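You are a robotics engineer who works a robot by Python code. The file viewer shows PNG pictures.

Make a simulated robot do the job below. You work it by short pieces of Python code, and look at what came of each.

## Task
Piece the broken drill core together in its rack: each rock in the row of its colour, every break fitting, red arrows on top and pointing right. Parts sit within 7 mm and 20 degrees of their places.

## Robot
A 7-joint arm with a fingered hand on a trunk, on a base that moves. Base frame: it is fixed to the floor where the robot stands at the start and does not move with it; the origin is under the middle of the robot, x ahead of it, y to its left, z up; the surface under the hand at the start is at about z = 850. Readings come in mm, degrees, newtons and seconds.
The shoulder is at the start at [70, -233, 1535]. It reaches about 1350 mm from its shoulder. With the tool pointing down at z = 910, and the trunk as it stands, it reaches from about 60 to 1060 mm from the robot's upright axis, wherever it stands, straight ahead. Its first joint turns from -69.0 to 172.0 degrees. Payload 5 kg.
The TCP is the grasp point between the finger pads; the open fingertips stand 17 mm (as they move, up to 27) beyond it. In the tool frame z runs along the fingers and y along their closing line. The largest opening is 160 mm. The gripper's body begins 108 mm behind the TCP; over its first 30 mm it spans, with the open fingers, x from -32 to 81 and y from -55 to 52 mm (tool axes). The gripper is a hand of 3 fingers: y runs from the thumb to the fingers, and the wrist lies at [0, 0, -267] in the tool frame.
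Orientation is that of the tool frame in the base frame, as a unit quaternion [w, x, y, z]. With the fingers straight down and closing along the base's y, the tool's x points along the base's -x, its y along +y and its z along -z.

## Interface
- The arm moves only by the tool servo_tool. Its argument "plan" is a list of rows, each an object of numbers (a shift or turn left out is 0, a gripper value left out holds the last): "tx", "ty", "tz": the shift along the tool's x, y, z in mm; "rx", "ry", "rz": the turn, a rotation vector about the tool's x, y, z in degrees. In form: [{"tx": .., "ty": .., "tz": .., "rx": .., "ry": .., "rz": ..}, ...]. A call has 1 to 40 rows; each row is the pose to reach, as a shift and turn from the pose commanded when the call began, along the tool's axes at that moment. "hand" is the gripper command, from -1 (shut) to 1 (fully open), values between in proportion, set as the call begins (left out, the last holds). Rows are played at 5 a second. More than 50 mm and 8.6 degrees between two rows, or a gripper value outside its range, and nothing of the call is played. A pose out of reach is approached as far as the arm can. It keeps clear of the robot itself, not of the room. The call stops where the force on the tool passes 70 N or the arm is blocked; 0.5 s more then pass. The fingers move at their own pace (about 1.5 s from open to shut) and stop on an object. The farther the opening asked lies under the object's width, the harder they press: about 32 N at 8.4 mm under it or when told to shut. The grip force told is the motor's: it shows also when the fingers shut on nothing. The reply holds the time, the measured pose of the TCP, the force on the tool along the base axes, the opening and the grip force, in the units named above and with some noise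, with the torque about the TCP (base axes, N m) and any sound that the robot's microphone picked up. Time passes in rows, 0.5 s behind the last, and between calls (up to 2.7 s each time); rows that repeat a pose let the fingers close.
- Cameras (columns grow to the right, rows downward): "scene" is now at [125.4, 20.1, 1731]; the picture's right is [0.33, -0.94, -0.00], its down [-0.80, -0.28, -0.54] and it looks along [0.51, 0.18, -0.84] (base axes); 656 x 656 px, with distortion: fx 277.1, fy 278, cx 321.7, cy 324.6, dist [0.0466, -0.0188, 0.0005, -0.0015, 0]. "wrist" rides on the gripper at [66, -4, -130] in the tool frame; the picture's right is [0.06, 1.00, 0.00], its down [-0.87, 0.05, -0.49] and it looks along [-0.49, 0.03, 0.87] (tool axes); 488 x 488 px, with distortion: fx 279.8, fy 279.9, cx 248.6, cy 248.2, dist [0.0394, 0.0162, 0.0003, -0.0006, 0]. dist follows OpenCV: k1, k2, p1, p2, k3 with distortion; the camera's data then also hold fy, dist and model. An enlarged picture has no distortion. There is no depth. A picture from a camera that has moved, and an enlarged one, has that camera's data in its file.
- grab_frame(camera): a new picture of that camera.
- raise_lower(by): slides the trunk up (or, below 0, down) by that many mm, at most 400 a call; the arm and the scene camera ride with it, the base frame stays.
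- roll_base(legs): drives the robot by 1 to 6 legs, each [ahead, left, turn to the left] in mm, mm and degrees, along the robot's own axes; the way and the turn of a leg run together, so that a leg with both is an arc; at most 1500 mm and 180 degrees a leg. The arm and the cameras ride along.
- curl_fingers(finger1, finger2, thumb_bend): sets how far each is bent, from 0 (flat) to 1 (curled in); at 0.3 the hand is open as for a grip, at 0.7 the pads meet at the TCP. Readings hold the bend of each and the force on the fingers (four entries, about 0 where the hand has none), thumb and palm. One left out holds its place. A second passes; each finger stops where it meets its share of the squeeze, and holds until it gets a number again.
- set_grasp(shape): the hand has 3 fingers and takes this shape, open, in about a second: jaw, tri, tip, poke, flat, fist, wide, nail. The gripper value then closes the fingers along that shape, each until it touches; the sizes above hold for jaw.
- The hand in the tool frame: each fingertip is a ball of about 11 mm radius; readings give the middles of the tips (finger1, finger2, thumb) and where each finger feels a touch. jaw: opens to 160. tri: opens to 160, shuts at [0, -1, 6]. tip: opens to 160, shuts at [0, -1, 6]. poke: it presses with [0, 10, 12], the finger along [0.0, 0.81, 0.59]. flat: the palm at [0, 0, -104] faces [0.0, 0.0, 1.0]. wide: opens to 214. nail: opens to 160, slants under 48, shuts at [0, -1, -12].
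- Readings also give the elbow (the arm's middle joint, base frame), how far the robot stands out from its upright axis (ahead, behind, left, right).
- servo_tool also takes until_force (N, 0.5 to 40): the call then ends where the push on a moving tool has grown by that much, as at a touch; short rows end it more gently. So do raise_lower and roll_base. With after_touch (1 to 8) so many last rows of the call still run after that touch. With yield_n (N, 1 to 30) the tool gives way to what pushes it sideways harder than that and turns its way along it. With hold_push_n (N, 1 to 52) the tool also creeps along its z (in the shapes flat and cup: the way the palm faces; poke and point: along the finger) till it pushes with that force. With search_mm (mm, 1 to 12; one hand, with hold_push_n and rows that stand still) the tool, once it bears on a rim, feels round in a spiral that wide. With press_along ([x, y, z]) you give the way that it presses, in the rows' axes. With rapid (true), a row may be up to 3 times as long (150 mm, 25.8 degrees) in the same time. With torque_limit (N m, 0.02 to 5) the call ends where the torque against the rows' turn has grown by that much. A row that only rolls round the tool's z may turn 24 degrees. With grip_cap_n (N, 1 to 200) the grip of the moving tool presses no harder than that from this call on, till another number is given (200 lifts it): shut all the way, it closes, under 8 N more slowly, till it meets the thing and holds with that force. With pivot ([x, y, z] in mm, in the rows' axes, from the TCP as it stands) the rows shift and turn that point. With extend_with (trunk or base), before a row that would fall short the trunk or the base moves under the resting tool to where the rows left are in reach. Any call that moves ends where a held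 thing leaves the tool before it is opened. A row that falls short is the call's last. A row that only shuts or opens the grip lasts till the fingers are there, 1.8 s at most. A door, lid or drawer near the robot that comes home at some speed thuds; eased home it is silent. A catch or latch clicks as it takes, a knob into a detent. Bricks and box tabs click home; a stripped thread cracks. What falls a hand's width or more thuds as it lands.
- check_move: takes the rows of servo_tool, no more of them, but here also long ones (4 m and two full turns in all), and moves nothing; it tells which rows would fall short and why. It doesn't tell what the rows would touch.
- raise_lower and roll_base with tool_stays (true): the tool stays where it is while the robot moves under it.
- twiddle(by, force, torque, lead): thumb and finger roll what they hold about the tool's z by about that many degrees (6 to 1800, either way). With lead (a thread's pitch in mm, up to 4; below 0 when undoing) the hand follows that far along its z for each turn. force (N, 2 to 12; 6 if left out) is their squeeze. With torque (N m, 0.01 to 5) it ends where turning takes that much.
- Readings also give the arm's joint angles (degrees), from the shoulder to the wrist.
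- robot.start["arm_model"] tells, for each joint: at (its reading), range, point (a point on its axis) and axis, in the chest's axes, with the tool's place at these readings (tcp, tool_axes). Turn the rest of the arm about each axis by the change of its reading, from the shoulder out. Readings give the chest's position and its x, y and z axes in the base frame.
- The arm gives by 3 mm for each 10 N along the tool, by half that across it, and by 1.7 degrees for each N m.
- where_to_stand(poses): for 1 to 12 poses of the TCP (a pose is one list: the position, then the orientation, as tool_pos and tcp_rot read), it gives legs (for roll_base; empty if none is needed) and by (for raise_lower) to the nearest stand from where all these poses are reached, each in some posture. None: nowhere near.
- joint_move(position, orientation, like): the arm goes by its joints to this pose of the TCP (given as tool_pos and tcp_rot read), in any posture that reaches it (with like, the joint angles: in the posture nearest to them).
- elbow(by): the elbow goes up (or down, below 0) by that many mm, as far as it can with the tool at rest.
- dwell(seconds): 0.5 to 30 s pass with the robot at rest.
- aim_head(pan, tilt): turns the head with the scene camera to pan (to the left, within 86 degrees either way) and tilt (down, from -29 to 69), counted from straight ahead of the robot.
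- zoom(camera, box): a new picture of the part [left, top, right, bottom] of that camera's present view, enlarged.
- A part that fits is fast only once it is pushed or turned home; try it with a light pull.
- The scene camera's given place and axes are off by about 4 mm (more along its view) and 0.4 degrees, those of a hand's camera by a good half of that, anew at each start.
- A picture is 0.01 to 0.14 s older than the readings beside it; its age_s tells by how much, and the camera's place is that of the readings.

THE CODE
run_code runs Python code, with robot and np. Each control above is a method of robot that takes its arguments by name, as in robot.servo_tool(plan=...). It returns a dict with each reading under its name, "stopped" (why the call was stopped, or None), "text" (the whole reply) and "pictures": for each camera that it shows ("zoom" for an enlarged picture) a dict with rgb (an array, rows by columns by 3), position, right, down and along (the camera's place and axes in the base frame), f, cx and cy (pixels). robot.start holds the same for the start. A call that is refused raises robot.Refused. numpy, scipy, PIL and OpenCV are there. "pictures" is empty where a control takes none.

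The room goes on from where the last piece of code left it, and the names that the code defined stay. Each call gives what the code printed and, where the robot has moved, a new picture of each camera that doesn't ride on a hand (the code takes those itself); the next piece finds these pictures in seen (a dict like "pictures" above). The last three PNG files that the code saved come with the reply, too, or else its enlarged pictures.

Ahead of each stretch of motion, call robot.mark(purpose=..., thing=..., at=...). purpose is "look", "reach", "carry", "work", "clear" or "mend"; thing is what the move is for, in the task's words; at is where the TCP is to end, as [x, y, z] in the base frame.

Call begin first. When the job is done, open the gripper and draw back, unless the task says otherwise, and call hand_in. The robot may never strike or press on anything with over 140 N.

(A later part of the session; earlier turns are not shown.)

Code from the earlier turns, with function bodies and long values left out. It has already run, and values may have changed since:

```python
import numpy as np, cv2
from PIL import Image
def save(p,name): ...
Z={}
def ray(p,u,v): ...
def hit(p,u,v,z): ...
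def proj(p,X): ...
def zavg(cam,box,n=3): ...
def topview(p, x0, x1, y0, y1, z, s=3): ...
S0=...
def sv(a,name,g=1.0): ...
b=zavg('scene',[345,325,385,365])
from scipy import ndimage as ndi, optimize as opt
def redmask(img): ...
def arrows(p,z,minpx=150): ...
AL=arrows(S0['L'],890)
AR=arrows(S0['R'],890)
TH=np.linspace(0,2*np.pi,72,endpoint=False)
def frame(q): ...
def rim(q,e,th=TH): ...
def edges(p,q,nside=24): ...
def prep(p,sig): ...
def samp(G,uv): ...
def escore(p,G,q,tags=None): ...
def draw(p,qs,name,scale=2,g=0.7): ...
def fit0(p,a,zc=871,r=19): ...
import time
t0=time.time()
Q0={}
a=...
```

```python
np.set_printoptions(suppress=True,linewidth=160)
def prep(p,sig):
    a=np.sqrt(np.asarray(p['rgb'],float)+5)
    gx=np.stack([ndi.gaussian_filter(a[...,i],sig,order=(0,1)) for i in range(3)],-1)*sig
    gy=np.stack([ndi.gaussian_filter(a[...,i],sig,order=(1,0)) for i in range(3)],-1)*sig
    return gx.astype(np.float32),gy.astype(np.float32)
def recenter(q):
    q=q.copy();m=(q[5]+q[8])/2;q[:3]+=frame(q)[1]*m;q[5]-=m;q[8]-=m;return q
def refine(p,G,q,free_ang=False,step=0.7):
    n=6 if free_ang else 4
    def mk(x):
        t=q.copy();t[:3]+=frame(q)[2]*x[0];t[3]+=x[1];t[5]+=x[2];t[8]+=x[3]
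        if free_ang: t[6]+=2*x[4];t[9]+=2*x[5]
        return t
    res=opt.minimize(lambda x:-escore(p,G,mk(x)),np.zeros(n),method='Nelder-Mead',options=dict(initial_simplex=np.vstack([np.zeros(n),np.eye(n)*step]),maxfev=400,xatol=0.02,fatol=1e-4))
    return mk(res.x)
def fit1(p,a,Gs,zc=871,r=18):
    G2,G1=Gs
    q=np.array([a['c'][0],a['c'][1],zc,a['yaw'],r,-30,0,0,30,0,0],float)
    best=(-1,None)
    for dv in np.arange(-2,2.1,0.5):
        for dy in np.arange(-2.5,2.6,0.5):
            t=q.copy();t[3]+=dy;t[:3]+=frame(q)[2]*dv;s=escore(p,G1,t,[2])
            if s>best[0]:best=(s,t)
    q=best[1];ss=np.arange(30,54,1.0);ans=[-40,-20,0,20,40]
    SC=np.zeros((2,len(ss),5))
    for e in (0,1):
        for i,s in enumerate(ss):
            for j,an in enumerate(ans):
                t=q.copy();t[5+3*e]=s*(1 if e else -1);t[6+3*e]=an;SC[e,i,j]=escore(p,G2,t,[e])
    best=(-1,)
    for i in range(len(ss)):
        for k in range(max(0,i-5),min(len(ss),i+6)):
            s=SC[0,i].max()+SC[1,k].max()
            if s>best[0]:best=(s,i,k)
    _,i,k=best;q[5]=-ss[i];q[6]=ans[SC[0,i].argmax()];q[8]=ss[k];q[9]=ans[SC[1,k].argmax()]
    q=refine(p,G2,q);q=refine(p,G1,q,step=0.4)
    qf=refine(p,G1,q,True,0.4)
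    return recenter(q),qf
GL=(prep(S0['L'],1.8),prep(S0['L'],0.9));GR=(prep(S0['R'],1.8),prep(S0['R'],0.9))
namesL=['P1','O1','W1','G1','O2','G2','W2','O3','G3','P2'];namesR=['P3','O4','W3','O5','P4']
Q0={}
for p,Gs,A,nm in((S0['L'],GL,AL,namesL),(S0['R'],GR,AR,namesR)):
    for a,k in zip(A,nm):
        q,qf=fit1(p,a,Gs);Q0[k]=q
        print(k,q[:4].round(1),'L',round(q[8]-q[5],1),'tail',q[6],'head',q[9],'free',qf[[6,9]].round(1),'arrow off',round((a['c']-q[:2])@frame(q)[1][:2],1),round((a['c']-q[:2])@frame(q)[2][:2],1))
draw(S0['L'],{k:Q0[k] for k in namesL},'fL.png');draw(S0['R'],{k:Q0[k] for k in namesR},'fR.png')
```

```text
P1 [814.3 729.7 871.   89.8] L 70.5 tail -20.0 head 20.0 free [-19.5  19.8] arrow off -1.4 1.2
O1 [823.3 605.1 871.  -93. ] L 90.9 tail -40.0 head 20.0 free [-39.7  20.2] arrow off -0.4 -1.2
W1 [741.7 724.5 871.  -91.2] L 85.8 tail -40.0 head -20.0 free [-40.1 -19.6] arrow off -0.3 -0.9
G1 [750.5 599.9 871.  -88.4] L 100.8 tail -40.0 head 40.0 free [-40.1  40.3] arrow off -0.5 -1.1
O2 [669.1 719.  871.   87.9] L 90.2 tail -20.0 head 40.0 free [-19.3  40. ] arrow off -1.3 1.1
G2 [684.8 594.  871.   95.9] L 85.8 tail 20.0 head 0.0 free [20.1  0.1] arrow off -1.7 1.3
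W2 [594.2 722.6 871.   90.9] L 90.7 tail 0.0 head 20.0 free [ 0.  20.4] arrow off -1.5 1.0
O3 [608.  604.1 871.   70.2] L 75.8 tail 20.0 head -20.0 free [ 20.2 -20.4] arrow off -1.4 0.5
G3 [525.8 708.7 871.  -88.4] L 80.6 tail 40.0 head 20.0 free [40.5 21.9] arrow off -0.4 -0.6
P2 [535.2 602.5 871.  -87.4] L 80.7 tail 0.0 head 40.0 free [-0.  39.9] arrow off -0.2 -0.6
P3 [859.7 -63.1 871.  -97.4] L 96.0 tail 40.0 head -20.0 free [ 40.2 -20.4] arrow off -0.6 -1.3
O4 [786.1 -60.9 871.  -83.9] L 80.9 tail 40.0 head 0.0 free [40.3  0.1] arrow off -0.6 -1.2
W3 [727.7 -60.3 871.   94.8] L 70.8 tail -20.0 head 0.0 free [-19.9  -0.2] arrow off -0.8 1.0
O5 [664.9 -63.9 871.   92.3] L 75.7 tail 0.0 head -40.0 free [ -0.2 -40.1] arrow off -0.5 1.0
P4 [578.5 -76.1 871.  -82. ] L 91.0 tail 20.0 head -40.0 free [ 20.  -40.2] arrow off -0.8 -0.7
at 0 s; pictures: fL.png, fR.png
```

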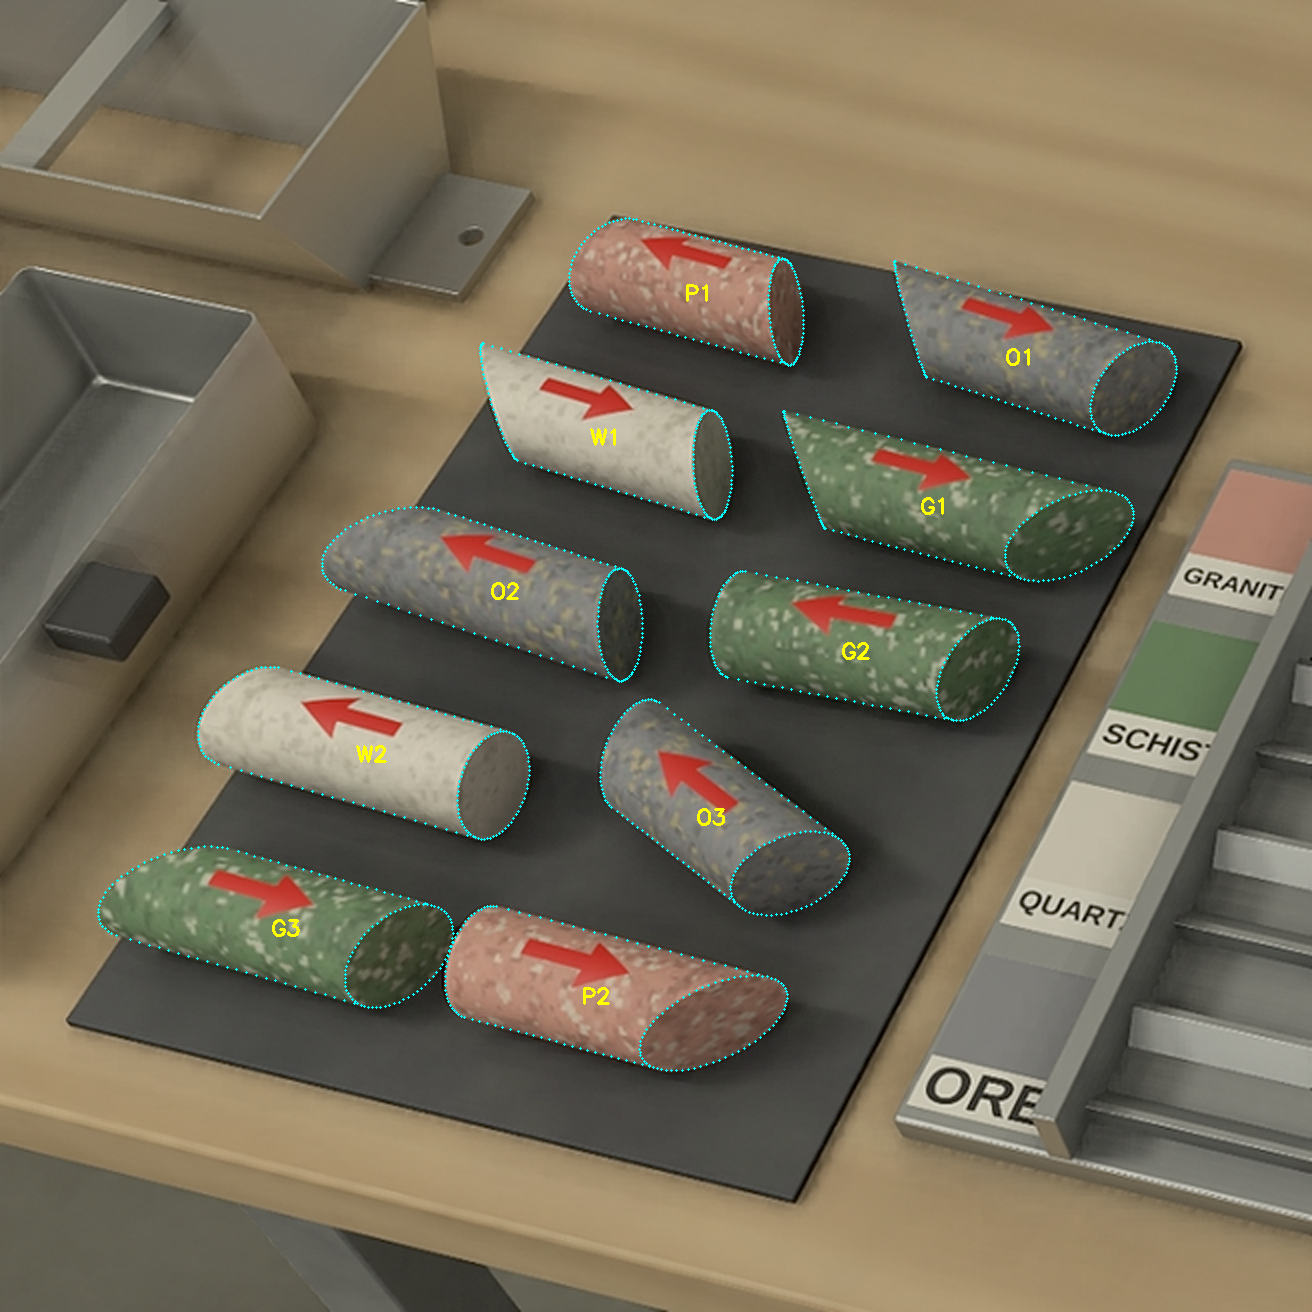

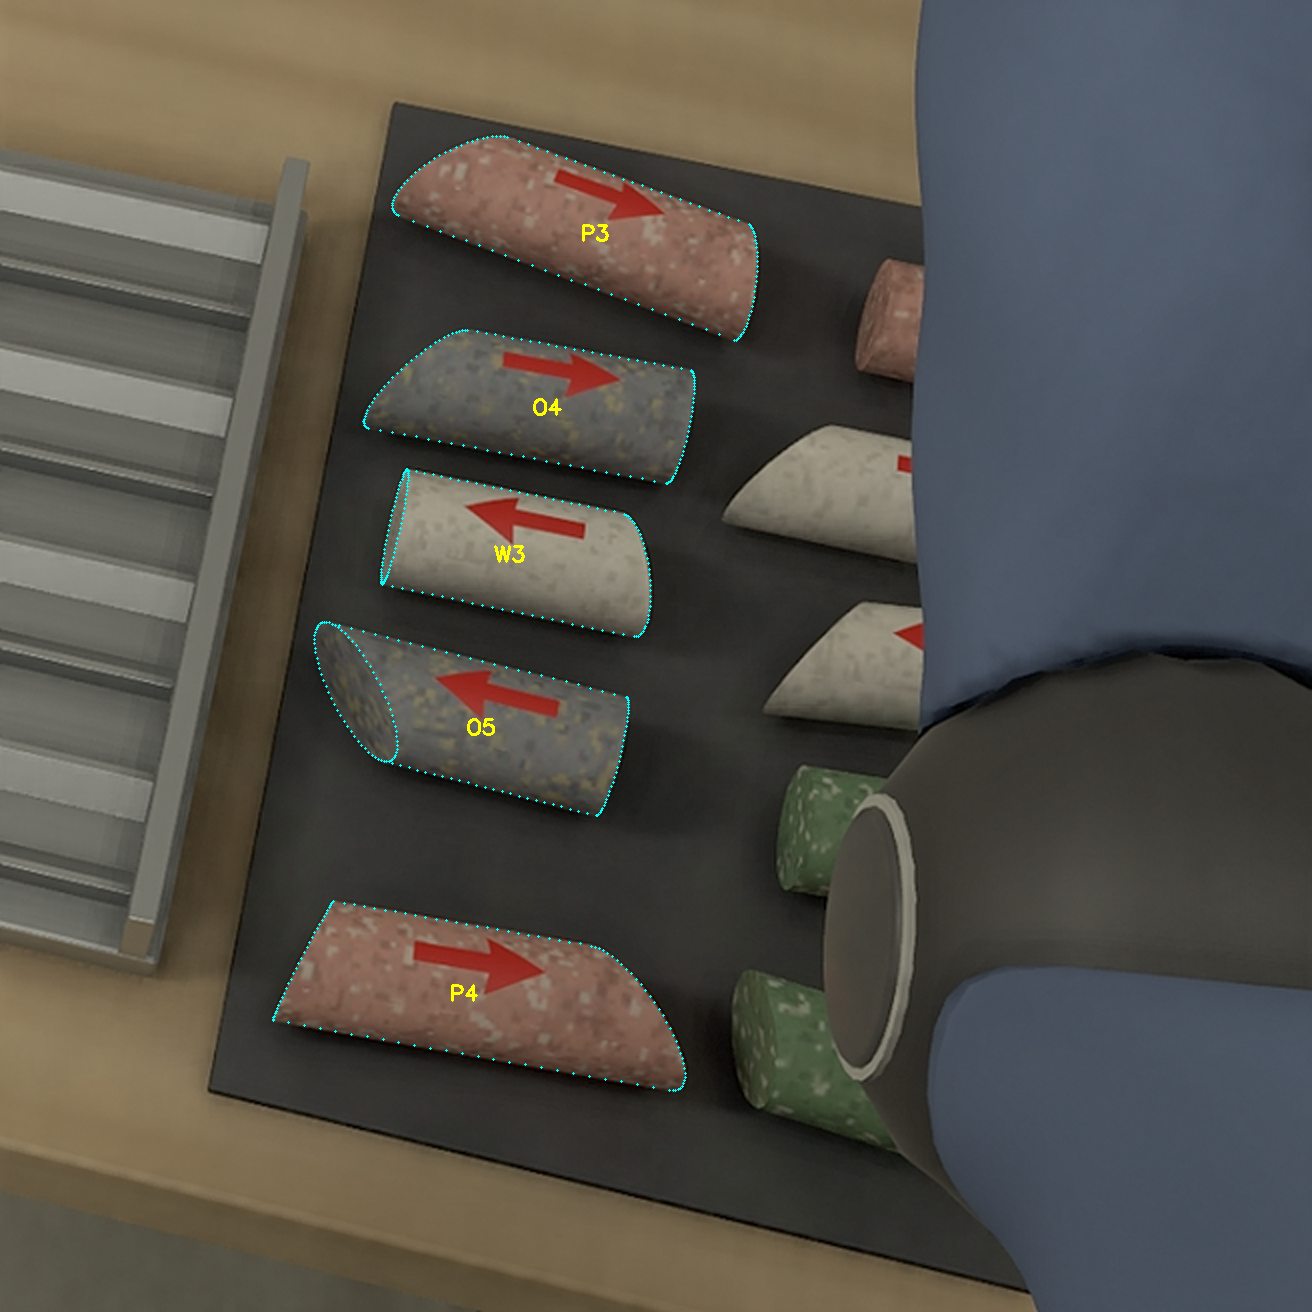

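```python
RK0={'nl':zavg('scene',[234,316,258,340]),'nr':zavg('scene',[353,341,377,365]),'fl':zavg('scene',[259,268,283,292]),'fr':zavg('scene',[364,289,388,313])}
def grid(a,g=0.7,st=50):
    im=np.clip(255*(np.clip(a,0,255)/255)**g,0,255).astype(np.uint8).copy()
    for u in range(0,im.shape[1],st):
        cv2.line(im,(u,0),(u,6),(255,255,0),1);cv2.putText(im,str(u),(u+2,16),0,0.35,(255,255,0),1)
    for v in range(0,im.shape[0],st):
        cv2.line(im,(0,v),(6,v),(255,255,0),1);cv2.putText(im,str(v),(8,v+4),0,0.35,(255,255,0),1)
    return im
Image.fromarray(np.vstack([np.hstack([grid(RK0['fl']['rgb']),grid(RK0['fr']['rgb'])]),np.hstack([grid(RK0['nl']['rgb']),grid(RK0['nr']['rgb'])])])).save('rk.png')
H0=zavg('scene',[385,140,495,250]);sv(cv2.resize(H0['rgb'],None,fx=1.5,fy=1.5),'hand.png',0.5)
```

```text
at 0 s; pictures: rk.png, hand.png
```

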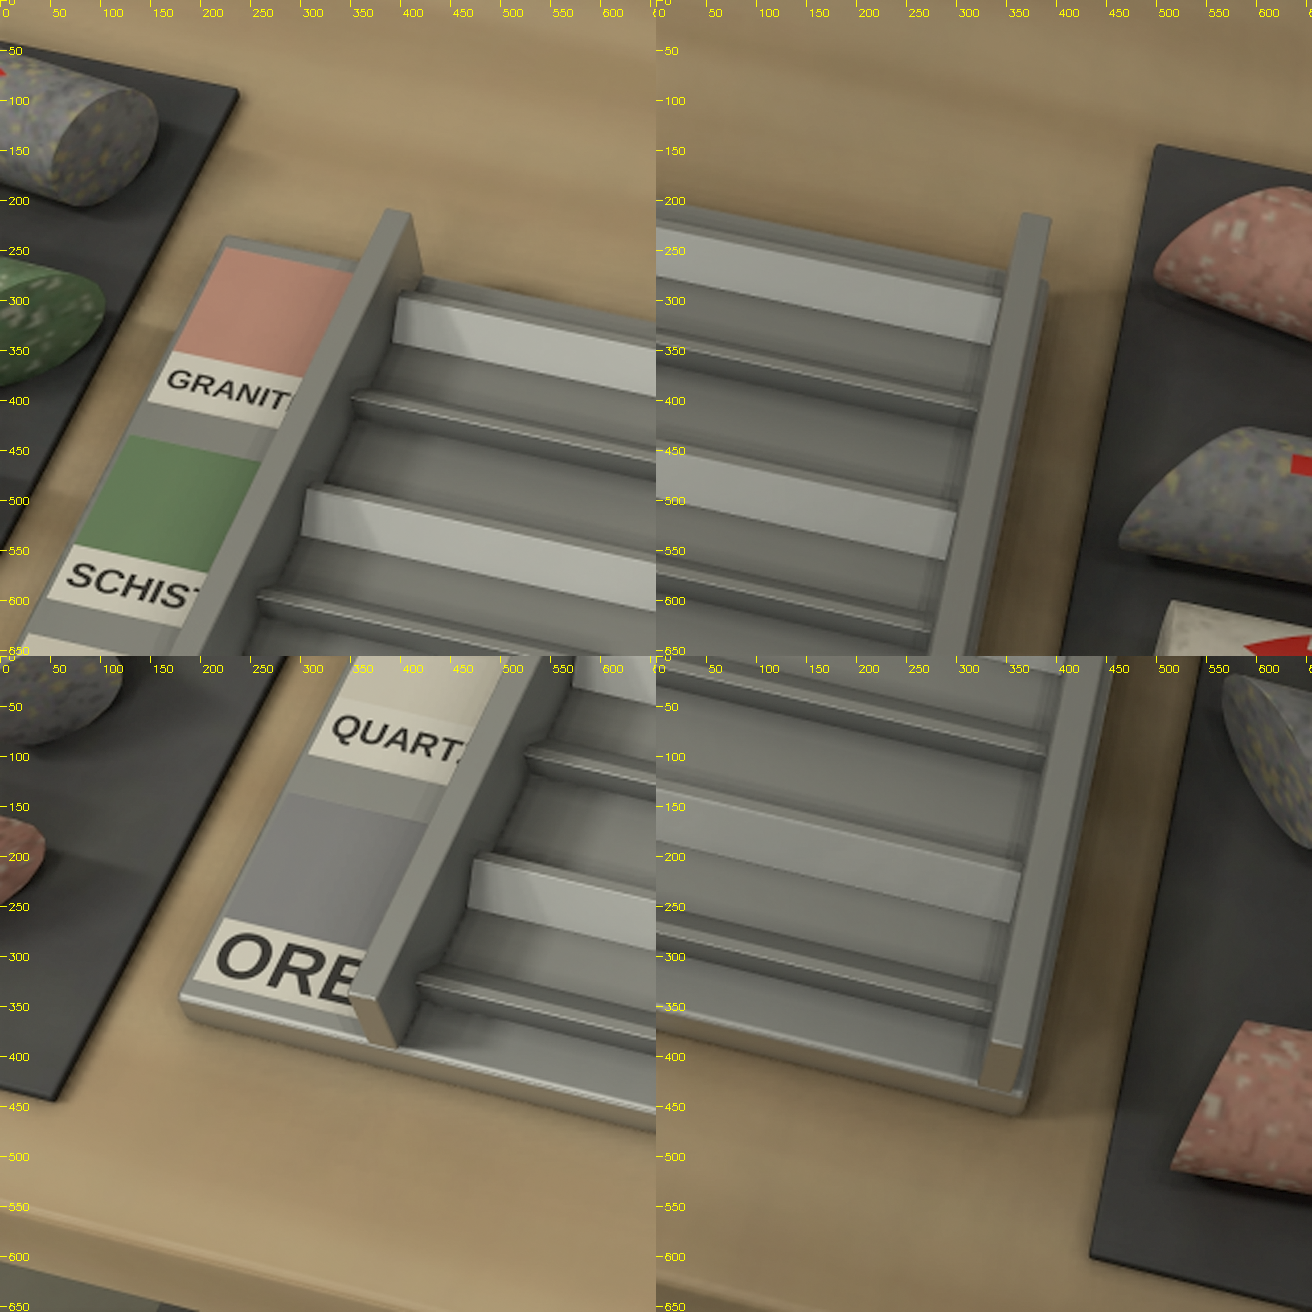

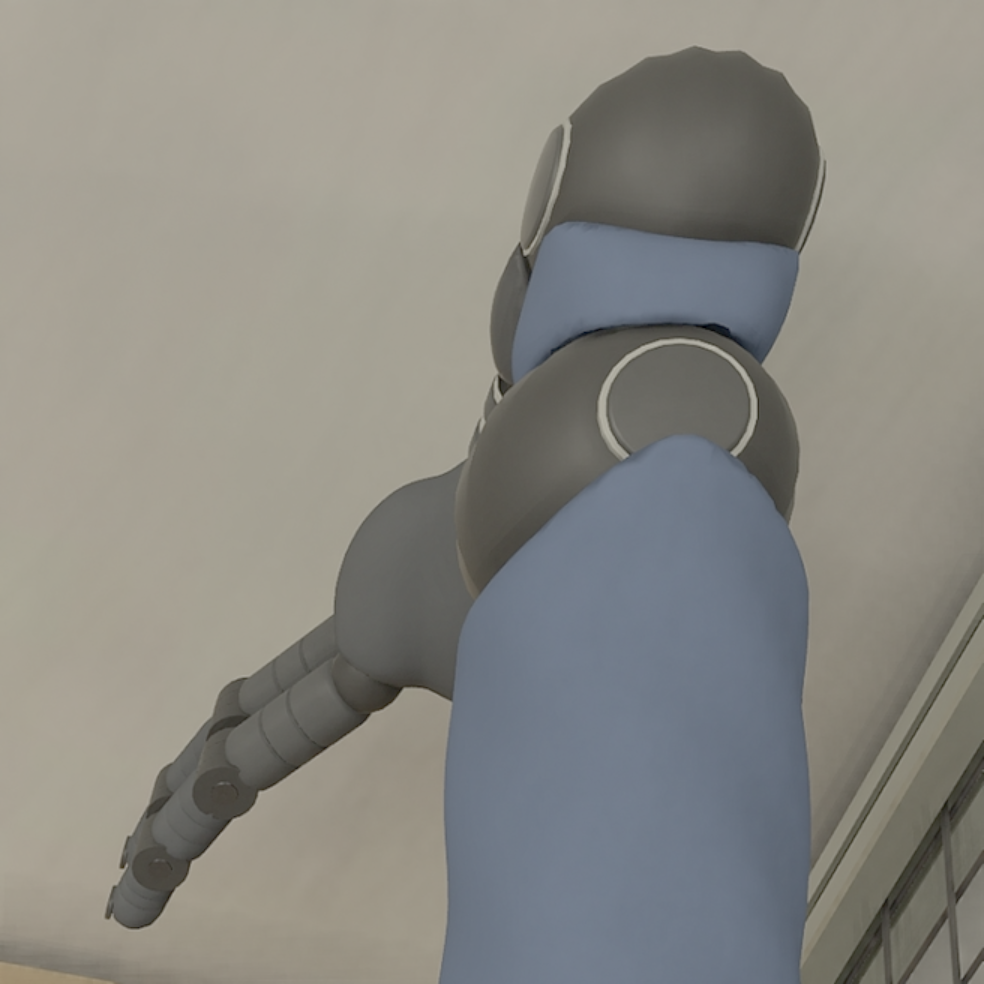

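```python
def vheight(p,top,bot,zb):
    B=hit(p,*bot,zb)
    f=lambda h:np.linalg.norm(proj(p,B+[0,0,h])[0]-top)
    r=opt.minimize_scalar(f,bounds=(0,80),method='bounded');return B,r.x,r.fun
zt=858.5
print(vheight(RK0['nl'],(180,339),(187,362),zt),vheight(RK0['nr'],(373,439),(364,459),zt))
zp=zt+12
for k,t,b in[('nl',(349,337),(373,387)),('nl',(376,342),(398,391)),('nr',(336,385),(322,430)),('nr',(367,391),(352,435)),('fl',(411,213),(423,277))]:
    print(k,vheight(RK0[k],t,b,zp))
for z in (zp+30,):
    a=hit(RK0['nl'],376,342,z);b=hit(RK0['nr'],336,385,z);c=hit(RK0['fl'],411,213,z);d=hit(RK0['fr'],1022-656,212,z)
    print(a,b,c,d,np.linalg.norm(a-b),np.linalg.norm(c-d),np.linalg.norm(a-c),np.linalg.norm(b-d),np.degrees(np.arctan2(*(c-a)[[1,0]])),np.degrees(np.arctan2(*(a-b)[[1,0]])))
# rail points on the left wall's inner plane
n=(a-b)/np.linalg.norm(a-b);ex=(c-a)/np.linalg.norm(c-a)
def onplane(p,u,v,P0,n):
    dd=ray(p,u,v);o=p['position'];return o+dd*((P0-o)@n)/(dd@n)
for k,pts in[('nl',[(478,197),(476,204),(468,250),(420,319),(417,328),(422,341),(528,88),(525,97)]),('fl',[(401,291),(400,295),(393,341),(354,389),(351,398),(308,486),(307,490),(301,534),(260,589),(257,597)])]:
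    for u,v in pts:
        X=onplane(RK0[k],u,v,a,n);print(k,(u,v),round((X-a)@ex,1),round(X[2]-zp,1))
```

```text
(array([525.12538396, 493.86855663, 858.5       ]), np.float64(10.012481109217642), np.float64(4.355398765273301)) (array([559.27032914,   7.90238862, 858.5       ]), np.float64(11.279450168609205), np.float64(2.6716123492597217))
nl (array([528.09929595, 441.05332132, 870.5       ]), np.float64(23.54915829507388), np.float64(1.8702869342035109))
nl (array([529.06951687, 434.775141  , 870.5       ]), np.float64(22.930329052900642), np.float64(0.8502786940776482))
nr (array([557.21741563,  18.91547448, 870.5       ]), np.float64(23.573442322792808), np.float64(0.900786744675315))
nr (array([558.24134953,  12.1283078 , 870.5       ]), np.float64(23.198481922743213), np.float64(1.502538906564466))
fl (array([805.52308945, 453.73741371, 870.5       ]), np.float64(25.53844718866236), np.float64(1.1786241180825539))
[525.45285396 431.44186808 900.5       ] [553.84042834  18.76533776 900.5       ] [801.97605822 451.1980735  900.5       ] [831.00251354  38.34296293 900.5       ] 413.651753352005 413.87422900422587 277.22804718645364 277.8526675781859 4.086554338021071 93.93511594187437
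nl (478, 197) 54.0 13.6
nl (476, 204) 52.4 12.9
nl (468, 250) 43.4 5.5
nl (420, 319) 17.4 13.3
nl (417, 328) 15.2 12.6
nl (422, 341) 15.1 6.8
nl (528, 88) 87.2 14.8
nl (525, 97) 84.8 14.1
fl (401, 291) 261.6 15.7
fl (400, 295) 260.6 15.2
fl (393, 341) 251.6 6.4
fl (354, 389) 225.5 15.7
fl (351, 398) 222.9 14.9
fl (308, 486) 191.2 15.3
fl (307, 490) 190.2 14.8
fl (301, 534) 182.0 6.3
fl (260, 589) 156.3 14.5
fl (257, 597) 153.9 14.1
at 0 s; pictures: none, as the robot has not moved
```

```python
from scipy.spatial.transform import Rotation as Rot
AM=robot.start['arm_model'];AP=np.array(AM['point']);AA=np.array(AM['axis']);AA/=np.linalg.norm(AA,axis=1)[:,None];A0=np.array(AM['at']);RG=np.array(AM['range'])
def fk(q):
    R=np.eye(3);t=np.zeros(3);pts=[];axs=[]
    for i in range(7):
        pts.append(R@AP[i]+t);axs.append(R@AA[i])
        Ri=Rot.from_rotvec(AA[i]*np.radians(q[i]-A0[i])).as_matrix()
        t=t+R@(AP[i]-Ri@AP[i]);R=R@Ri
    return R@np.array(AM['tcp'])+t,R@np.array(AM['tool_axes']).T,np.array(pts),np.array(axs)
def Rdown(phi):
    c,s=np.cos(np.radians(phi)),np.sin(np.radians(phi));x=np.array([c,s,0]);z=np.array([0,0,-1.]);return np.stack([x,np.cross(z,x),z],1)
def quat(R): q=Rot.from_matrix(R).as_quat();return [float(q[3]),float(q[0]),float(q[1]),float(q[2])]
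def qmat(q): return Rot.from_quat([q[1],q[2],q[3],q[0]]).as_matrix()
def ik(p,R,q0,it=60,lim7=False):
    q=np.array(q0,float)
    for _ in range(it):
        P,Rc,pts,axs=fk(q)
        e=np.r_[(p-P)/300,Rot.from_matrix(R@Rc.T).as_rotvec()]
        J=np.vstack([np.cross(axs,P-pts).T/300,axs.T])
        Jp=J.T@np.linalg.inv(J@J.T+1e-4*np.eye(6))
        mid=RG.mean(1);hw=(RG[:,1]-RG[:,0])/2;g=-((q-mid)/hw)**5*0.15;g[6]=0
        dq=Jp@e+(np.eye(7)-Jp@J)@g
        dq*=min(1,0.3/np.abs(dq).max());q=q+np.degrees(dq)
        q[:6]=np.clip(q[:6],RG[:6,0],RG[:6,1])
    return q,np.linalg.norm(e[:3])*300
tg={'Lfar':(815,730),'Lnear':(525,710),'Rfar':(865,-190),'Rnear':(585,-200),'rkNL':(565,400),'rkNR':(590,60),'rkFL':(772,415),'rkFR':(795,75)}
for base in [(0,400),(80,450),(80,550)]:
    print(base)
    for k,(x,y) in tg.items():
        o=[]
        for z in (865,960):
            q,e=ik(np.array([x-base[0]-7,y-base[1],z-1534.]),Rdown(94),[40,10,-10,72,0,-100,0])
            o.append(f'{q.round(0)} e{e:.0f} elb{(fk(q)[2][3]+[base[0]+7,base[1],1534]).round(0)}')
        print('  ',k,*o)
poses=[[x,y,z]+quat(Rdown(94)) for (x,y),z in zip(tg.values(),[865]*8)]+[[815,730,960]+quat(Rdown(270)),[865,-190,960]+quat(Rdown(270))]
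print(robot.where_to_stand(poses=poses)['text'])
```

```text
(0, 400)
   Lfar [ 37. -23. -28.  48.  -5. -92.  38.] e25 elb[ 405.  404. 1150.] [  38.  -23.  -31.   57.   13. -102.   23.] e29 elb[ 409.  406. 1155.]
   Lnear [  14.  -11.  -54.   90.   17. -108.   35.] e0 elb[ 223.  308. 1012.] [  17.  -12.  -54.   97.   16. -115.   37.] e14 elb[ 253.  320. 1025.]
   Rfar [ 33.  14.  22.  62.  -8. -98. -22.] e0 elb[ 393.   23. 1099.] [  34.   14.   21.   70.   -3. -107.  -26.] e0 elb[ 405.   21. 1109.]
   Rnear [   7.    7.   34.  100.    4. -110.  -42.] e0 elb[173.  83. 989.] [  10.    9.   33.  107.    4. -115.  -41.] e25 elb[198.  60. 998.]
   rkNL [   3.    4.  -31.  110.   14. -112.   14.] e0 elb[138. 152. 977.] [   7.    2.  -31.  117.   11. -115.   17.] e37 elb[175. 164. 983.]
   rkNR [  -1.    5.    6.  112.   13. -112.  -22.] e0 elb[100. 118. 976.] [   3.    6.    7.  119.   10. -115.  -19.] e38 elb[138. 109. 980.]
   rkFL [  21.   -5.  -23.   85.   15. -106.    5.] e0 elb[ 301.  230. 1026.] [  24.   -4.  -24.   92.   15. -115.    7.] e5 elb[ 329.  224. 1039.]
   rkFR [  19.    3.    5.   87.    6. -107.  -15.] e0 elb[ 291.  132. 1019.] [  22.    5.    4.   94.    7. -115.  -15.] e6 elb[ 316.  120. 1032.]
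(80, 450)
   Lfar [  26.  -18.  -37.   69.   14. -101.   22.] e0 elb[ 410.  413. 1076.] [  30.  -17.  -40.   76.   21. -111.   19.] e0 elb[ 438.  407. 1090.]
   Lnear [   8.   -5.  -58.  102.   13. -111.   41.] e0 elb[250. 296. 987.] [  11.   -7.  -57.  109.   11. -115.   43.] e29 elb[278. 318. 996.]
   Rfar [  26.   14.   28.   72.   -6. -102.  -29.] e0 elb[ 420.   68. 1065.] [  28.   15.   27.   79.   -2. -111.  -32.] e0 elb[ 434.   60. 1077.]
   Rnear [   4.    6.   42.  104.    4. -111.  -50.] e0 elb[218. 137. 983.] [   6.    9.   42.  111.    4. -115.  -50.] e30 elb[242. 110. 991.]
   rkNL [  -5.    8.  -30.  120.   13. -112.   14.] e0 elb[136. 155. 976.] [  -1.    7.  -30.  127.   11. -115.   17.] e42 elb[179. 165. 976.]
   rkNR [  -8.    5.   12.  118.   16. -112.  -30.] e0 elb[109. 166. 976.] [  -4.    6.   13.  126.   12. -115.  -27.] e42 elb[148. 153. 976.]
   rkFL [  12.   -0.  -23.   98.   14. -110.    5.] e0 elb[307. 235. 995.] [  16.   -0.  -23.  104.   12. -115.    8.] e23 elb[ 339.  237. 1006.]
   rkFR [  12.    5.    9.   97.    8. -109.  -21.] e0 elb[303. 168. 996.] [  15.    6.    9.  103.    7. -115.  -20.] e21 elb[ 332.  156. 1007.]
(80, 550)
   Lfar [  23.  -11.  -34.   79.   17. -104.   15.] e0 elb[ 390.  450. 1044.] [  26.  -11.  -36.   86.   19. -114.   16.] e0 elb[ 421.  444. 1058.]
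   Lnear [   4.    2.  -52.  111.   12. -112.   36.] e0 elb[211. 328. 976.] [   7.   -0.  -51.  118.   10. -115.   38.] e38 elb[244. 351. 981.]
   Rfar [ 30.  20.  32.  61. -11. -97. -30.] e0 elb[ 443.  109. 1104.] [  32.   20.   31.   69.   -6. -107.  -35.] e0 elb[ 455.  108. 1113.]
   Rnear [   9.   11.   49.   94.   -1. -109.  -53.] e0 elb[ 263.  186. 1000.] [  11.   13.   48.  101.    1. -115.  -54.] e17 elb[ 279.  160. 1011.]
   rkNL [  -9.    9.  -18.  123.   15. -112.    2.] e0 elb[ 96. 243. 980.] [  -5.    9.  -18.  130.   13. -115.    4.] e42 elb[141. 243. 978.]
   rkNR [  -4.    3.   24.  114.   13. -112.  -40.] e0 elb[143. 269. 975.] [  -1.    5.   26.  121.    9. -115.  -37.] e40 elb[178. 251. 977.]
   rkFL [  10.    2.  -14.  100.   13. -110.   -3.] e0 elb[286. 308. 989.] [  14.    2.  -14.  107.   10. -115.   -0.] e27 elb[319. 307. 999.]
   rkFR [  14.    6.   18.   93.    4. -108.  -27.] e0 elb[ 321.  246. 1004.] [  17.    8.   18.   99.    5. -115.  -27.] e15 elb[ 346.  230. 1016.]
legs: [[225.0, 375.0, 0.0]]
by: 0.0
at 0 s; pictures: scene
```

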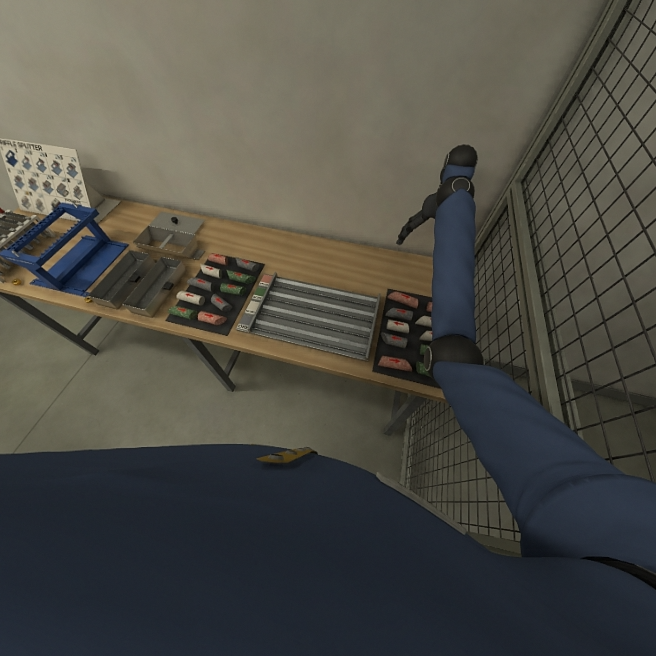

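```python
def rowto(p0,R0,p,R,rv=None):
    t=R0.T@(np.array(p,float)-p0)
    if rv is None: rv=np.degrees(Rot.from_matrix(R0.T@R).as_rotvec())
    return dict(tx=float(t[0]),ty=float(t[1]),tz=float(t[2]),rx=float(rv[0]),ry=float(rv[1]),rz=float(rv[2]))
p0=np.array(robot.start['tool_pos']);R0=qmat(robot.start['tcp_rot'])
def chk(base,seq):
    rows=[rowto(p0,R0,[x-base[0],y-base[1],z],Rdown(ph)) for x,y,z,ph in seq]
    r=robot.check_move(plan=rows);return r['text']
for base in [(0,450),(80,450),(120,480)]:
    print(base)
    print(chk(base,[(665,-64,960,94),(665,-64,880,94),(665,-64,960,94),(565,400,960,94),(565,400,890,94),(565,400,960,94),(815,730,960,180),(815,730,960,270),(815,730,880,270),(815,730,960,270),(700,400,960,180),(590,60,960,94),(590,60,890,94)]))
    print(chk(base,[(865,-190,960,94),(865,-190,960,0),(865,-190,960,-90),(865,-190,880,-90),(865,-190,960,-90),(700,100,960,0),(590,60,960,94),(525,710,960,94),(525,710,880,94)]))
```

```text
(0, 450)
would fall short: row 1, 2, 3, 4, 5, 6, 7, 8, 9, 10, 11, 12, 13 (row 1: joint 6 at its end (1 is at the shoulder); short by 508.0 mm and 81.0 degrees; another posture of the arm reaches the last pose; with extend_with the robot looks for a place from which the rows are in reach)
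fingertips at the last pose, as now bent (base frame): [[679.0, -369.0, 885.0], [681.0, -399.0, 885.0], [498.0, -396.0, 887.0]]
would fall short: row 2, 3, 6, 7, 8, 9 (row 2: joint 6, 7 at its end (1 is at the shoulder); short by 1.0 mm and 60.0 degrees; another posture of the arm reaches the last pose; with extend_with the robot looks for a place from which the rows are in reach)
fingertips at the last pose, as now bent (base frame): [[614.0, 281.0, 874.0], [616.0, 251.0, 874.0], [433.0, 253.0, 875.0]]
(80, 450)
would fall short: row 1, 2, 3, 4, 5, 6, 7, 8, 9, 10, 11, 12, 13 (row 1: joint 6 at its end (1 is at the shoulder); short by 558.0 mm and 83.0 degrees; another posture of the arm reaches the last pose; with extend_with the robot looks for a place from which the rows are in reach)
fingertips at the last pose, as now bent (base frame): [[599.0, -369.0, 885.0], [601.0, -399.0, 885.0], [418.0, -397.0, 887.0]]
would fall short: row 1, 2, 3, 5, 6, 7, 8, 9 (row 1: joint 6 at its end (1 is at the shoulder); short by 535.0 mm and 77.0 degrees; another posture of the arm reaches the last pose; with extend_with the robot looks for a place from which the rows are in reach)
fingertips at the last pose, as now bent (base frame): [[534.0, 281.0, 874.0], [536.0, 251.0, 874.0], [353.0, 253.0, 875.0]]
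(120, 480)
would fall short: row 1, 2, 3, 4, 5, 6, 7, 8, 9, 10, 11, 12, 13 (row 1: joint 6 at its end (1 is at the shoulder); short by 606.0 mm and 82.0 degrees; another posture of the arm reaches the last pose; with extend_with the robot looks for a place from which the rows are in reach)
fingertips at the last pose, as now bent (base frame): [[559.0, -399.0, 885.0], [561.0, -429.0, 885.0], [378.0, -427.0, 886.0]]
would fall short: row 1, 2, 3, 5, 6, 7, 8, 9 (row 1: joint 6 at its end (1 is at the shoulder); short by 596.0 mm and 80.0 degrees; another posture of the arm reaches the last pose; with extend_with the robot looks for a place from which the rows are in reach)
fingertips at the last pose, as now bent (base frame): [[494.0, 251.0, 874.0], [496.0, 221.0, 874.0], [313.0, 223.0, 875.0]]
at 0 s; pictures: scene
```

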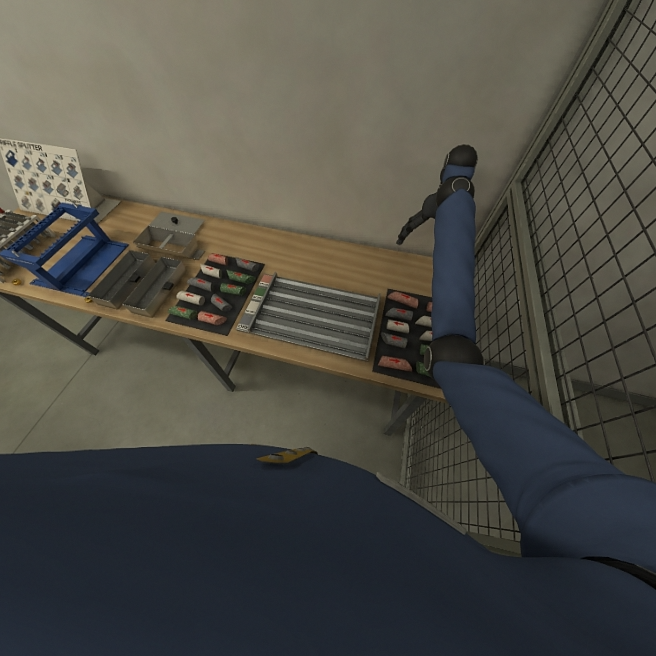

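```python
def bestq(p,R,q0):
    def con(x):
        P,Rc,_,_=fk(x[:7]);return np.r_[(p-P)/5,np.degrees(Rot.from_matrix(R@Rc.T).as_rotvec())]
    cons=[dict(type='eq',fun=con),dict(type='ineq',fun=lambda x:np.r_[x[:6]-RG[:6,0]-x[7],RG[:6,1]-x[:6]-x[7]])]
    r=opt.minimize(lambda x:-x[7],np.r_[q0,0],constraints=cons,method='SLSQP',options=dict(maxiter=60,ftol=1e-2))
    return r.x[:7],r.x[7],np.abs(con(r.x)).max()
base=(60,450)
t0=time.time()
for k,(x,y) in tg.items():
    for z in (865,950):
        q,m,e=bestq(np.array([x-base[0]-7,y-base[1],z-1534.]),Rdown(94),[30,50,-60,90,40,-80,0])
        print(k,z,q.round(0),round(m,1),round(e,2),(fk(q)[2][3]+[base[0]+7,base[1],1534]).round(0))
print(time.time()-t0)
pre=[(956+base[0],-76+base[1],900,180)]
print(chk(base,pre+[(665,-64,950,94),(665,-64,880,94),(665,-64,950,94),(565,400,950,94),(565,400,890,94),(565,400,950,94),(815,730,950,180),(815,730,950,270),(815,730,880,270),(815,730,950,270),(700,400,950,180),(590,60,950,94),(590,60,890,94)]))
print(chk(base,pre+[(565,400,880,94),(565,400,900,94),(565,400,920,94),(565,400,940,94),(565,400,960,94),(565,400,1000,94)]))
```

```text
Lfar 865 [  52.  -27.  -82.   16.  119. -149.  -61.] -34.8 0.0 [ 516.  508. 1246.]
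Lfar 950 [  33.  -17.  -43.   71.   34. -109.    8.] 5.8 0.0 [ 439.  409. 1106.]
Lnear 865 [   6.   -8.  -51.  101.   -0. -110.   47.] 4.8 0.0 [211. 321. 988.]
Lnear 950 [   8.  -10.  -50.  107.    0. -119.   47.] -4.3 0.0 [230. 344. 996.]
Rfar 865 [  33.   15.   38.   61.  -59. -102.   15.] 13.2 0.0 [ 451.   53. 1104.]
Rfar 950 [  29.   15.   25.   76.   -0. -109.  -33.] 6.3 0.0 [ 425.   55. 1086.]
Rnear 865 [   6.    5.   43.  102.   -1. -110.  -46.] 4.5 0.0 [220. 140. 986.]
Rnear 950 [   8.    8.   42.  108.   -0. -120.  -47.] -4.7 0.0 [240. 118. 993.]
rkNL 865 [  -2.    9.  -31.  118.   18. -112.   11.] 2.6 0.0 [141. 149. 977.]
rkNL 950 [   0.    7.  -29.  125.   12. -122.   15.] -7.4 0.0 [169. 169. 976.]
rkNR 865 [  -5.   -2.   19.  117.   -0. -112.  -23.] 3.0 0.0 [122. 222. 972.]
rkNR 950 [  11.  -19.   43.  122.  -41. -124.  -11.] -9.5 0.0 [ 262.  379. 1012.]
rkFL 865 [  13.   -4.  -16.   95.   -2. -109.   14.] 6.0 0.0 [290. 272. 999.]
rkFL 950 [  15.   -7.  -14.  101.   -5. -118.   16.] -2.9 0.0 [ 312.  293. 1008.]
rkFR 865 [  14.    3.   12.   94.   -0. -109.  -16.] 6.3 0.0 [ 303.  182. 1001.]
rkFR 950 [  17.    4.   12.  100.   -0. -118.  -16.] -2.5 0.0 [ 329.  176. 1011.]
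1.1636199951171875
would fall short: row 2, 3, 4, 5, 6, 7, 8, 9, 10, 11, 12, 13, 14 (row 2: joint 6 at its end (1 is at the shoulder); short by 229.0 mm and 35.0 degrees; another posture of the arm reaches the last pose; with extend_with the robot looks for a place from which the rows are in reach)
fingertips at the last pose, as now bent (base frame): [[619.0, -369.0, 885.0], [621.0, -399.0, 885.0], [438.0, -397.0, 887.0]]
would fall short: row 3, 4, 5, 6, 7 (row 3: joint 6 at its end (1 is at the shoulder); short by 8.0 mm and 0.0 degrees; another posture of the arm reaches the last pose; with extend_with the robot looks for a place from which the rows are in reach)
fingertips at the last pose, as now bent (base frame): [[593.0, -29.0, 994.0], [596.0, -59.0, 994.0], [413.0, -56.0, 996.0]]
at 0 s; pictures: scene
```

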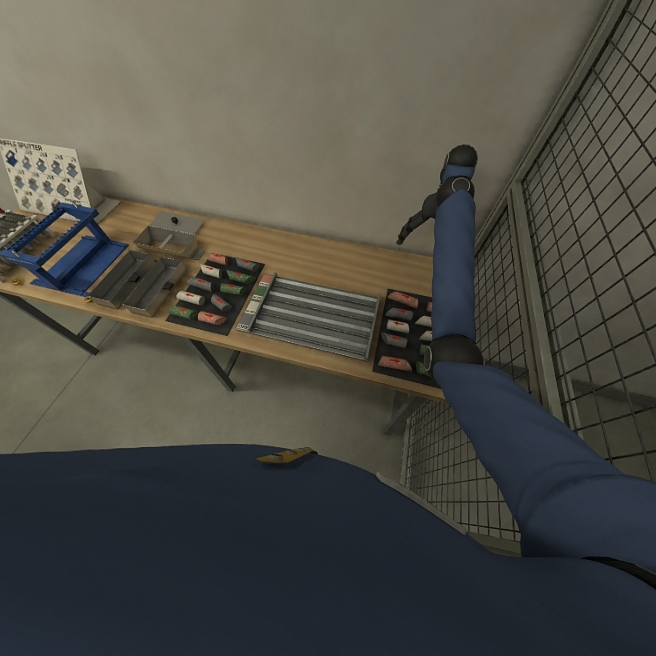

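```python
rng=np.random.default_rng(0)
def ikfix(p,R,q0,j,val):
    idx=[i for i in range(7) if i!=j]
    def full(x): q=np.zeros(7);q[idx]=x;q[j]=val;return q
    def f(x):
        P,Rc,_,_=fk(full(x));return np.r_[(p-P)/5,np.degrees(Rot.from_matrix(R@Rc.T).as_rotvec())]
    r=opt.least_squares(f,np.array(q0,float)[idx],max_nfev=40)
    return full(r.x),np.abs(r.fun).max()
def marg(q): return min((q[:6]-RG[:6,0]).min(),(RG[:6,1]-q[:6]).min())
base=(60,450)
for k in ('rkNL','rkFR','Lfar','Rfar'):
    x,y=tg[k];p=np.array([x-base[0]-7,y-base[1],950-1534.]);print(k)
    q=np.array([10,10,-20,110,10,-110,0.])
    for v in range(10,121,10):
        q,e=ikfix(p,Rdown(94),q,1,v)
        if e<0.1: print('  ',q.round(0),round(marg(q)),(fk(q)[2][3]+[base[0]+7,base[1],1534]).round(0))
```

```text
rkNL
   [   2.   10.  -33.  125.   19. -123.   13.] -8 [186. 141. 981.]
   [  12.   20.  -48.  124.   42. -125.    7.] -10 [ 267.   53. 1016.]
rkFR
   [  16.   10.    3.  100.   19. -118.  -26.] -3 [ 322.  119. 1016.]
   [  18.   20.  -12.   98.   47. -122.  -40.] -7 [ 333.   34. 1044.]
   [  24.   30.  -28.   95.   71. -129.  -51.] -14 [ 362.  -47. 1097.]
   [  36.   40.  -53.   91.   93. -142.  -57.] -27 [ 412. -119. 1186.]
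Lfar
Rfar
   [  38.   10.   46.   69.  -57. -114.    8.] 1 [ 487.   95. 1119.]
   [  29.   20.   13.   74.   31. -110.  -56.] 5 [ 417.   18. 1096.]
   [  34.   30.  -10.   64.   77. -121.  -88.] -6 [ 434.  -56. 1151.]
   [  42.   40.  -41.   55.  101. -145.  -98.] -30 [ 452. -123. 1227.]
at 0 s; pictures: none, as the robot has not moved
```

```python
def ikb(p,R,q0):
    lo=RG[:,0].copy();hi=RG[:,1].copy();lo[6]=-400;hi[6]=400
    def f(x):
        P,Rc,_,_=fk(x);return np.r_[(p-P)/5,np.degrees(Rot.from_matrix(R@Rc.T).as_rotvec())]
    r=opt.least_squares(f,np.clip(q0,lo+.1,hi-.1),bounds=(lo,hi),max_nfev=60)
    return r.x,np.abs(r.fun).max()
base=(60,450)
for k in ('rkNL','Lfar'):
  for cz in (1534,1350):
    x,y=tg[k];p=np.array([x-base[0]-7,y-base[1],950-cz]);print(k,cz);sol=[]
    for i in range(25):
        q,e=ikb(p,Rdown(94),rng.uniform(RG[:,0],RG[:,1]))
        if e<0.1: sol.append(q)
    for q in sorted(sol,key=lambda q:q[1])[::2]: print('  ',q.round(0),round(marg(q)),(fk(q)[2][3]+[base[0]+7,base[1],cz]).round(0))
```

```text
rkNL 1534
   [  95.   18. -131.  123.  -53.  -16.  184.] 16 [ 672.   73. 1563.]
   [  72.   29. -100.  122.  -82.  -23. -181.] 2 [ 613.  -18. 1373.]
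   [ 71.  29. -99. 122. -83. -24. 179.] 1 [ 610.  -19. 1367.]
rkNL 1350
   [ 123.   13. -137.  134.  -41.    1. -166.] 10 [ 608.  122. 1631.]
   [ 100.   27. -108.  133.  -74.   -3.  191.] 10 [ 641.   -2. 1429.]
   [  95.   28. -102.  133.  -80.   -3.  190.] 4 [ 641.  -11. 1389.]
   [  94.   28. -102.  133.  -80.   -3.  190.] 4 [ 641.  -12. 1385.]
   [  93.   28. -100.  133.  -81.   -4.  190.] 3 [ 641.  -13. 1376.]
   [ 92.  28. -99. 133. -83.  -4. 190.] 1 [ 641.  -15. 1368.]
Lfar 1534
   [ 101.  -23. -147.   71.  -32.   27. -171.] 0 [ 634.  457. 1606.]
   [  29.  -20.  -31.   73.   -2. -108.   34.] 3 [ 408.  430. 1094.]
   [  30.  -19.  -35.   73.   11. -108.   25.] 4 [ 417.  420. 1096.]
   [  80.  -10. -105.   62.  -74.   -2. -201.] 10 [ 667.  350. 1432.]
   [ 77.  -9. -99.  61. -78.  -8. 156.] 6 [ 662.  345. 1405.]
   [ 71.  -9. -89.  59. -84. -18. 152.] 0 [ 651.  342. 1363.]
Lfar 1350
   [ 114.  -17. -134.   79.  -43.   31. -174.] 6 [ 624.  405. 1544.]
   [  95.   -8. -103.   72.  -78.    9.  166.] 6 [ 679.  332. 1391.]
   [  94.   -8. -102.   72.  -79.    8.  166.] 5 [ 680.  331. 1385.]
   [  93.   -8. -101.   71.  -80.    7.  165.] 4 [ 680.  330. 1376.]
at 0 s; pictures: none, as the robot has not moved
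```

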